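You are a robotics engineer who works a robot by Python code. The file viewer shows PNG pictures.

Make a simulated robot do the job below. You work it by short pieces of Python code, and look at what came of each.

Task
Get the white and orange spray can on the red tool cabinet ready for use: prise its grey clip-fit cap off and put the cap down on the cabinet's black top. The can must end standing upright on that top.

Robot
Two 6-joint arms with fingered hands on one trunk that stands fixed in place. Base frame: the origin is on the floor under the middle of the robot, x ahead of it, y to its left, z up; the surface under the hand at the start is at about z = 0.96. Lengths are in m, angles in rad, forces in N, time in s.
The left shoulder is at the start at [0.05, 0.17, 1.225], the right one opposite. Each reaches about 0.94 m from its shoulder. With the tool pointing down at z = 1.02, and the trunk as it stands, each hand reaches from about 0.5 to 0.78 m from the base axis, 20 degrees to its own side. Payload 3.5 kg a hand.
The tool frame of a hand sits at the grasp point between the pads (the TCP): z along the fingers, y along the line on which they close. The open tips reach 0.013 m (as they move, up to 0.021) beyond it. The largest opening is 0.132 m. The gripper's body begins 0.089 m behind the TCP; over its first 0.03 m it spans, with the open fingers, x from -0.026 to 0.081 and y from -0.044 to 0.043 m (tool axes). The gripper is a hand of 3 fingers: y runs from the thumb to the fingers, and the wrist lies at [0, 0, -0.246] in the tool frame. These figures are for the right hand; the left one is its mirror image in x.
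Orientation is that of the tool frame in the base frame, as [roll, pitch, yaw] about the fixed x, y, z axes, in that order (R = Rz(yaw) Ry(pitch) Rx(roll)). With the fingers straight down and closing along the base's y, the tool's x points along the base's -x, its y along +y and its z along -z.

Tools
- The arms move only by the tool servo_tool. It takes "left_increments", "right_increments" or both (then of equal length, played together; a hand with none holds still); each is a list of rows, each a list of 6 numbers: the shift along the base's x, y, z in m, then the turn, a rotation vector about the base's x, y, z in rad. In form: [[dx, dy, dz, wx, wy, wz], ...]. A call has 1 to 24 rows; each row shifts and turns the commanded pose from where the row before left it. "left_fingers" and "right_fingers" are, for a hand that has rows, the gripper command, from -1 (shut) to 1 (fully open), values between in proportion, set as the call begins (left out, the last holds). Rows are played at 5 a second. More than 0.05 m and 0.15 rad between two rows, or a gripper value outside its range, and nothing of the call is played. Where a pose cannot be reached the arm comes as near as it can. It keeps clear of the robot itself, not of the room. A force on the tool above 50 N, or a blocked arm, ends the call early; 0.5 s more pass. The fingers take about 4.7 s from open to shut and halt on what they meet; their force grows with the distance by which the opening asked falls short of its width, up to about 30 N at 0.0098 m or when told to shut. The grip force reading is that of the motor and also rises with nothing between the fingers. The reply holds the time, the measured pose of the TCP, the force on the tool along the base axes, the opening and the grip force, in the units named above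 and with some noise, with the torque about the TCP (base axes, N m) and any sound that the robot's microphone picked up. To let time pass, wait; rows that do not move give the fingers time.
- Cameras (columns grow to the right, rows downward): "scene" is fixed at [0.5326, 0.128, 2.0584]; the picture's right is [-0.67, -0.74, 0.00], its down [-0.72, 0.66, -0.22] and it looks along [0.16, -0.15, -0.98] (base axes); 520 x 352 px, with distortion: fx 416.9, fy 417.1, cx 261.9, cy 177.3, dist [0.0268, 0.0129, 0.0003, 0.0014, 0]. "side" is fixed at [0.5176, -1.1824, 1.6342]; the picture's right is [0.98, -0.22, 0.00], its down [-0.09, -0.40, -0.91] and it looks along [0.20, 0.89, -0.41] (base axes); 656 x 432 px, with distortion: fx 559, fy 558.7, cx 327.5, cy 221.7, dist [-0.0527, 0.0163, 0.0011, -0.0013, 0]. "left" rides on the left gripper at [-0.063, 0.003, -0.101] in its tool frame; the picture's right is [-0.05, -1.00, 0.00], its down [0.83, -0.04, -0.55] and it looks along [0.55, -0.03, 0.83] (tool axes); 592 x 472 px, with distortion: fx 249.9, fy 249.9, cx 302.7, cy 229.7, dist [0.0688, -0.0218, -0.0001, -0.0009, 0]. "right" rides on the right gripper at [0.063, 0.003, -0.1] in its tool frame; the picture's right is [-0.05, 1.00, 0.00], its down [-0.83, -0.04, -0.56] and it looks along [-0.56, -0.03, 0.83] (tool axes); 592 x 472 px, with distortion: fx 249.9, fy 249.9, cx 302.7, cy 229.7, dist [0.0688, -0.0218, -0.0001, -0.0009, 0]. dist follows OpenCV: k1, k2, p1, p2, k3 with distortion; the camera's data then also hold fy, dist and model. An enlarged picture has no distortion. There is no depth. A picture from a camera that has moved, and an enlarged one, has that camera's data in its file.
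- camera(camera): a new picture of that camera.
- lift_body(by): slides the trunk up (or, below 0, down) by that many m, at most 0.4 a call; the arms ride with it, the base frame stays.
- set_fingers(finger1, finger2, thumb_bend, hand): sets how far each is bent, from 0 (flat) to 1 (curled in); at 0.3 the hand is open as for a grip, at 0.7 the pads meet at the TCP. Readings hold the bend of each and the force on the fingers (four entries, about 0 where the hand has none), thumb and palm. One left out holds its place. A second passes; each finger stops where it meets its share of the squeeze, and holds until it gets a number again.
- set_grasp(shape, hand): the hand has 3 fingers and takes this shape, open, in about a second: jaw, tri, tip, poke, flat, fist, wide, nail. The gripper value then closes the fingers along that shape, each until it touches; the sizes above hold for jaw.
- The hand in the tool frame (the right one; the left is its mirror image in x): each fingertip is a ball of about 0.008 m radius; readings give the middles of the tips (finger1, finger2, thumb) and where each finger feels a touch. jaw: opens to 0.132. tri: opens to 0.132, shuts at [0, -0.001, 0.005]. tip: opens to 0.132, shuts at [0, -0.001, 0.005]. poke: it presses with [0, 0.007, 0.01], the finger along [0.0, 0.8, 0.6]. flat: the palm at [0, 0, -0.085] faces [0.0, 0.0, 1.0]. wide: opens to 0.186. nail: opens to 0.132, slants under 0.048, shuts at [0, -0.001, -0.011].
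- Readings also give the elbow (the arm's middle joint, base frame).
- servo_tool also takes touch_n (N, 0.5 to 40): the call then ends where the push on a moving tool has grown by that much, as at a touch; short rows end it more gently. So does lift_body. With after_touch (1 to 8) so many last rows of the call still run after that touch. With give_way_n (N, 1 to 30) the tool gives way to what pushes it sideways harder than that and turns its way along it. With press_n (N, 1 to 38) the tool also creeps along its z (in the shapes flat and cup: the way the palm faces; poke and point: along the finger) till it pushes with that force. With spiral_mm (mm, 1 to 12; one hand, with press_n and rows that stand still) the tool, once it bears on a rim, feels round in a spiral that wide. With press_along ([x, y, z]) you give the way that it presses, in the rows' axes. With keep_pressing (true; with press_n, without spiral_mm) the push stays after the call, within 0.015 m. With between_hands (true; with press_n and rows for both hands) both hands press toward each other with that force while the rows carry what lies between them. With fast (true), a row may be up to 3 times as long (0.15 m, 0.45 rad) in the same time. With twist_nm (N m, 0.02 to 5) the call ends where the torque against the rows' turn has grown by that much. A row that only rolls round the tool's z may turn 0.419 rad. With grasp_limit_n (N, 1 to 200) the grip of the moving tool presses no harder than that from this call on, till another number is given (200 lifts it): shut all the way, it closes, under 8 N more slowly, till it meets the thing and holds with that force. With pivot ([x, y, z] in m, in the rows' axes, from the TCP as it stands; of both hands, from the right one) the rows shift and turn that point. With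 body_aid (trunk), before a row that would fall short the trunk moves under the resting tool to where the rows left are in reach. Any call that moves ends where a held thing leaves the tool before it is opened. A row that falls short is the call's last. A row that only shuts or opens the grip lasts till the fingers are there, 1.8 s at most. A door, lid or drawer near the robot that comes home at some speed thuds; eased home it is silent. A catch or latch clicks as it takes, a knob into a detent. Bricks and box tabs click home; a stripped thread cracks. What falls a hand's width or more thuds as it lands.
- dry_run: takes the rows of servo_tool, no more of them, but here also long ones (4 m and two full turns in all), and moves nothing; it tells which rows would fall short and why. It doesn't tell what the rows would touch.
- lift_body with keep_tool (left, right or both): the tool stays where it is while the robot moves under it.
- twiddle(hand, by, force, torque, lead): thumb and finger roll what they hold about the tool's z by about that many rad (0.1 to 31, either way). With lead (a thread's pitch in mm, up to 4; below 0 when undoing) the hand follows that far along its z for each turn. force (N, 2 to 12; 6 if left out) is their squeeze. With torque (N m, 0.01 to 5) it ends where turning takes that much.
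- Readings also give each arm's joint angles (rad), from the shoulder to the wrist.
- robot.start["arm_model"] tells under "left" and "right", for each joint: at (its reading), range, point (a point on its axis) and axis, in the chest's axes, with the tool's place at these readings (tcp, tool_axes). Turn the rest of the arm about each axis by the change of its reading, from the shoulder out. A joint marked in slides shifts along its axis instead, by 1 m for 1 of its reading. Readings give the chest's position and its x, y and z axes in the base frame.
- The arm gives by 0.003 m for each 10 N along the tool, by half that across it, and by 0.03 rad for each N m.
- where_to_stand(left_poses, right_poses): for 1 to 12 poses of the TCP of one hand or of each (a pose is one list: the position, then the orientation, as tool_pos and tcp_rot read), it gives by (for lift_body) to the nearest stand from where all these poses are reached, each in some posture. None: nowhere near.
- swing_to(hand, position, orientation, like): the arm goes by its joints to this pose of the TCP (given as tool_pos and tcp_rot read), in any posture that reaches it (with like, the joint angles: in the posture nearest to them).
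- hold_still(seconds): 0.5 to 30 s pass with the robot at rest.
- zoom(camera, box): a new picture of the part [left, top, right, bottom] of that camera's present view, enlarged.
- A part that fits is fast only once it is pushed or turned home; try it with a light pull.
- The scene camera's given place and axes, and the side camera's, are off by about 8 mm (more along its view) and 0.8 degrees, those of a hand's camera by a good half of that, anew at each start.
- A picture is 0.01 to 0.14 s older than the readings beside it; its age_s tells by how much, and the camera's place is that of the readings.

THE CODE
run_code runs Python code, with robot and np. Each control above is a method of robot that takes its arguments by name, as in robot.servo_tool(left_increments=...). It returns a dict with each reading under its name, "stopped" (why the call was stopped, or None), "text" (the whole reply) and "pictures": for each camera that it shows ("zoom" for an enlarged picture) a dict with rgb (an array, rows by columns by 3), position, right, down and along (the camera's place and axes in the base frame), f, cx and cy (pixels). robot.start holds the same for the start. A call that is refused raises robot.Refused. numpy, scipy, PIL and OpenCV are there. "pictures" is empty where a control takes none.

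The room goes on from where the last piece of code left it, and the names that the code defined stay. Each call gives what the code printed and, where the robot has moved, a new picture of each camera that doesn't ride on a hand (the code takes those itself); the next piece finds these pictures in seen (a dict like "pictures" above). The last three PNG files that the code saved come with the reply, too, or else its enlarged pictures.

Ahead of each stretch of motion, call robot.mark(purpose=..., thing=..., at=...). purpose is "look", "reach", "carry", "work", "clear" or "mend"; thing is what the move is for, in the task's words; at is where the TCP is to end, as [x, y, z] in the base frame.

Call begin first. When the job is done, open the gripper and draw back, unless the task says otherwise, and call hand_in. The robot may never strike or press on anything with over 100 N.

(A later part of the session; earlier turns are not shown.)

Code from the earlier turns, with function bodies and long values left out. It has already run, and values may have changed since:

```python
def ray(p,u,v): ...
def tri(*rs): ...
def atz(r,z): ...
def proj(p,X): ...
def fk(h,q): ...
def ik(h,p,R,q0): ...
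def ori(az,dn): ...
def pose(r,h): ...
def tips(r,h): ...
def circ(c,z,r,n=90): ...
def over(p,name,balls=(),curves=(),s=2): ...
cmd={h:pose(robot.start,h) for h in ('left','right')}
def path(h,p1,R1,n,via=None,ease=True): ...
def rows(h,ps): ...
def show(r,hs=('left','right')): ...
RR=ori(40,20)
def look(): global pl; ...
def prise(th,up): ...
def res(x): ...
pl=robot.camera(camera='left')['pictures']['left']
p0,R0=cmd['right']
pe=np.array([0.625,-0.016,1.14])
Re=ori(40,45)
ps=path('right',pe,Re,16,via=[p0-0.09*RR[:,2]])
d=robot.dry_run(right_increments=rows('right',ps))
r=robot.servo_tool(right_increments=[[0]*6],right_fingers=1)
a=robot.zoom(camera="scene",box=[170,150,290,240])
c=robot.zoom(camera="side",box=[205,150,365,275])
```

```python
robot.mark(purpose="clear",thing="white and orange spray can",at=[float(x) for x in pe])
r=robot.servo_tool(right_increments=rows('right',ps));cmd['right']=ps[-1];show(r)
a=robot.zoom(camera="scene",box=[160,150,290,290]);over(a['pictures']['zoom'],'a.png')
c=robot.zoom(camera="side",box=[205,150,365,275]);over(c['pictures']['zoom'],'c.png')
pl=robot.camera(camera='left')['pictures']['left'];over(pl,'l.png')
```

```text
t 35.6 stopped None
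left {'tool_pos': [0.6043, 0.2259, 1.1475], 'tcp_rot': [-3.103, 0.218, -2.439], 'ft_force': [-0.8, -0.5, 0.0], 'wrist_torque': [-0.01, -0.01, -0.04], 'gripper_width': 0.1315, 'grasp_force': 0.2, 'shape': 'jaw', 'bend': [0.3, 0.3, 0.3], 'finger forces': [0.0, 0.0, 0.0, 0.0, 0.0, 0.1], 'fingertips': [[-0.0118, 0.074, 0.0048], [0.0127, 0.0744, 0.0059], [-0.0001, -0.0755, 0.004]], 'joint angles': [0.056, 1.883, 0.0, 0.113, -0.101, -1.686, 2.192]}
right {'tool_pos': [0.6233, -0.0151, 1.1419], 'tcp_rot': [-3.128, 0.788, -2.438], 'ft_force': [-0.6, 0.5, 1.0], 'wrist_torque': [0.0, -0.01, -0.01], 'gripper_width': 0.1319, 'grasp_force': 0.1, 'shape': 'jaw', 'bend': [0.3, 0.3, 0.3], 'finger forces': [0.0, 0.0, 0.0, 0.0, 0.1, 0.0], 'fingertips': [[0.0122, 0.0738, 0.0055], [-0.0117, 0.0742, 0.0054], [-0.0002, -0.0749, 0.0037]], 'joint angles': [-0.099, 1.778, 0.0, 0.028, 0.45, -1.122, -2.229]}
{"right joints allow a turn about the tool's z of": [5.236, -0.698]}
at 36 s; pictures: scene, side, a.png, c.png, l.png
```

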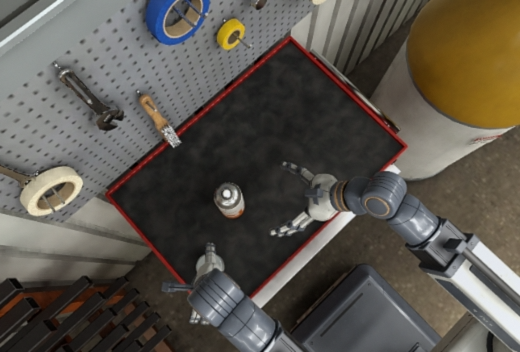

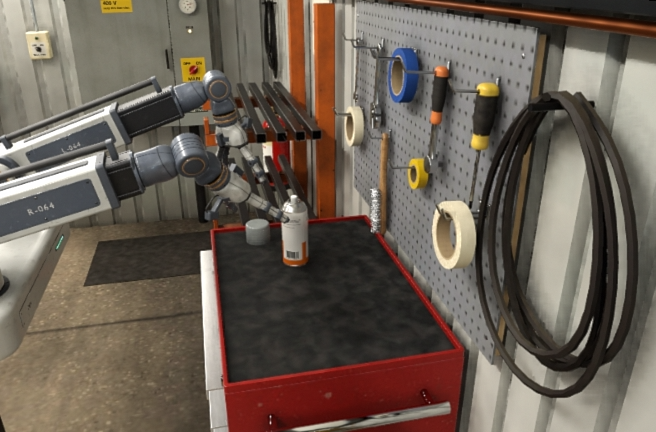

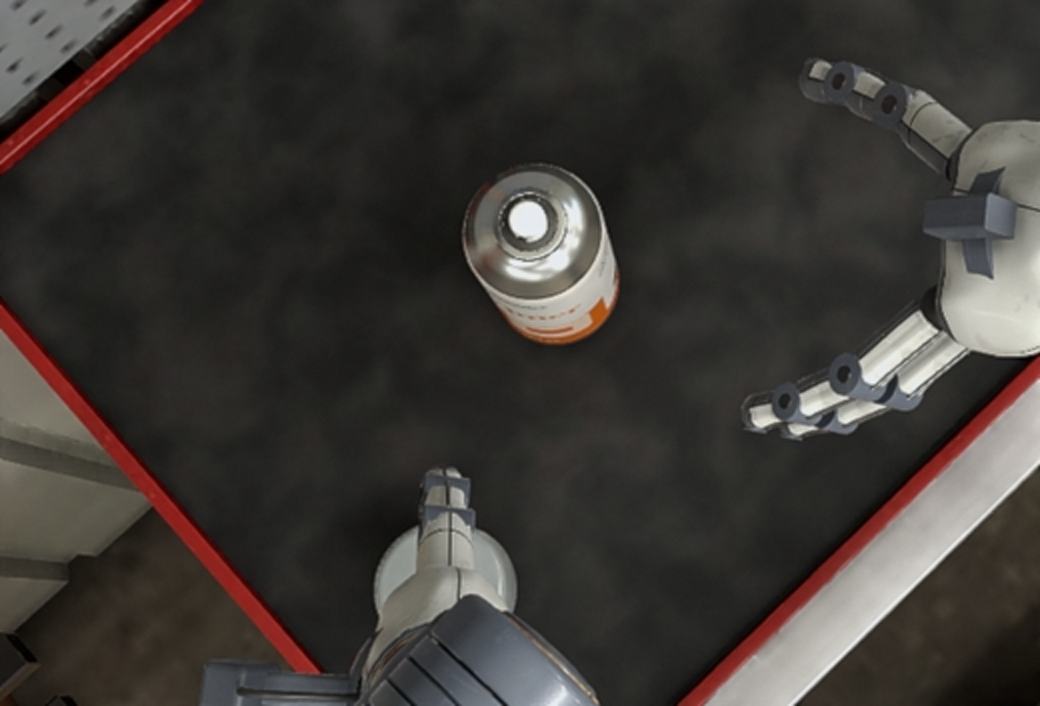

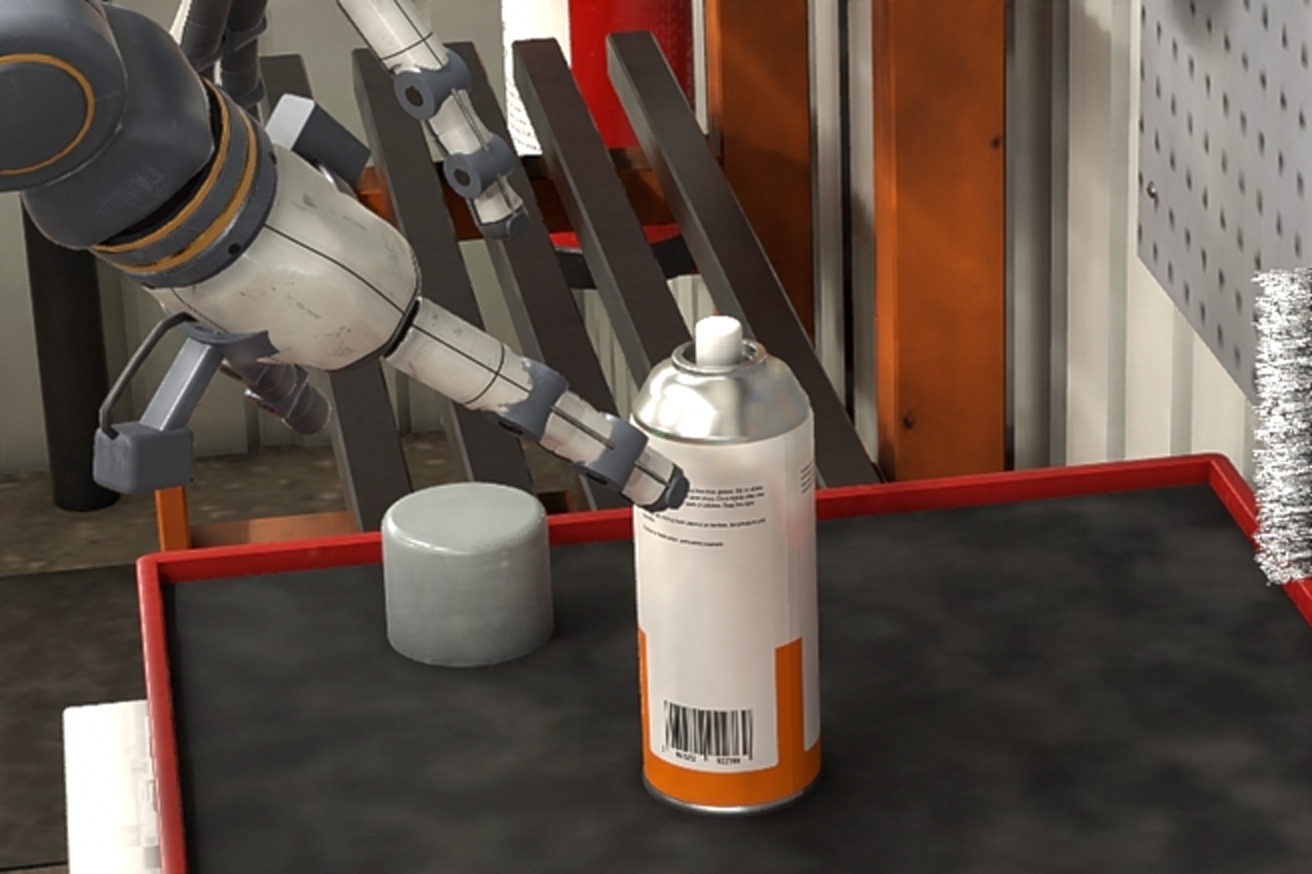

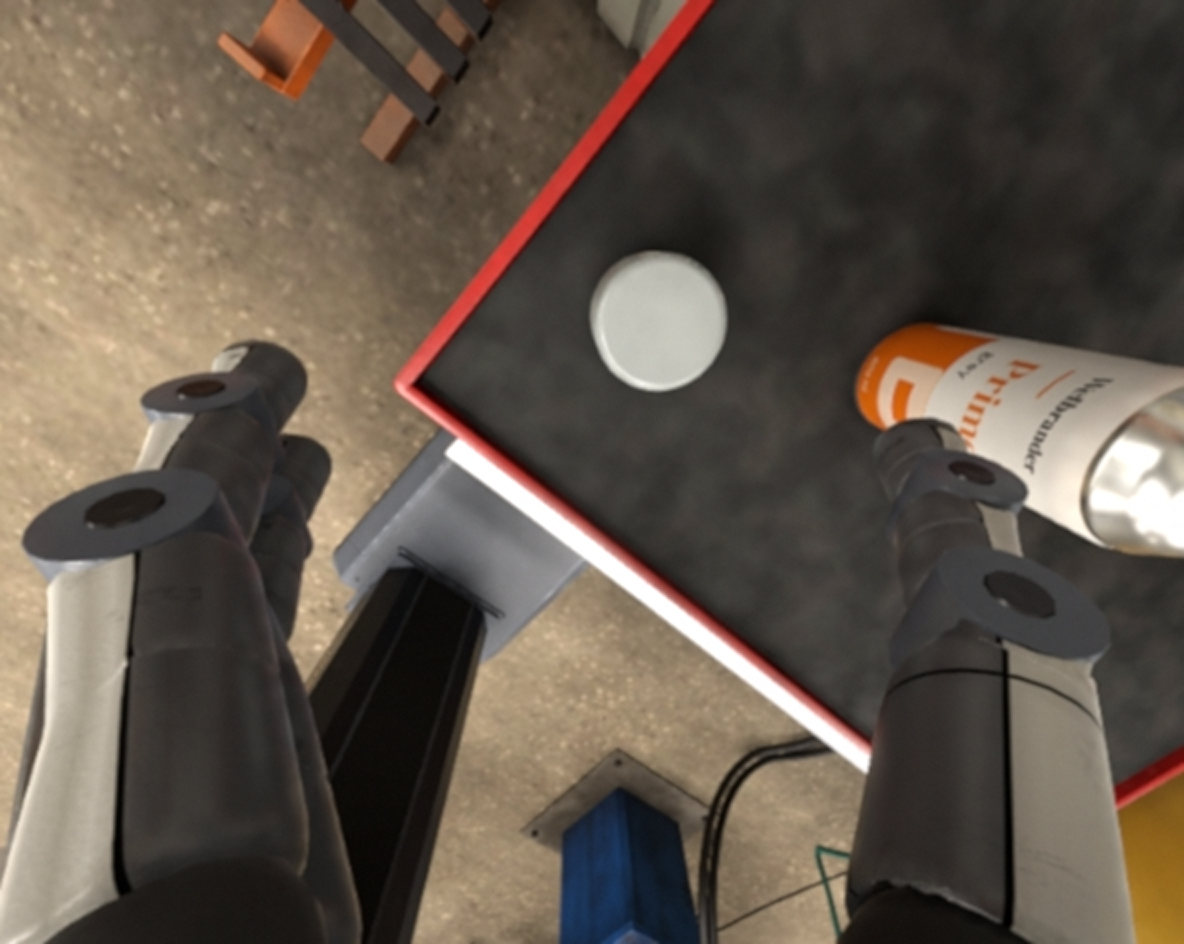

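Request:
hand_in()

```text
Handed in.
```

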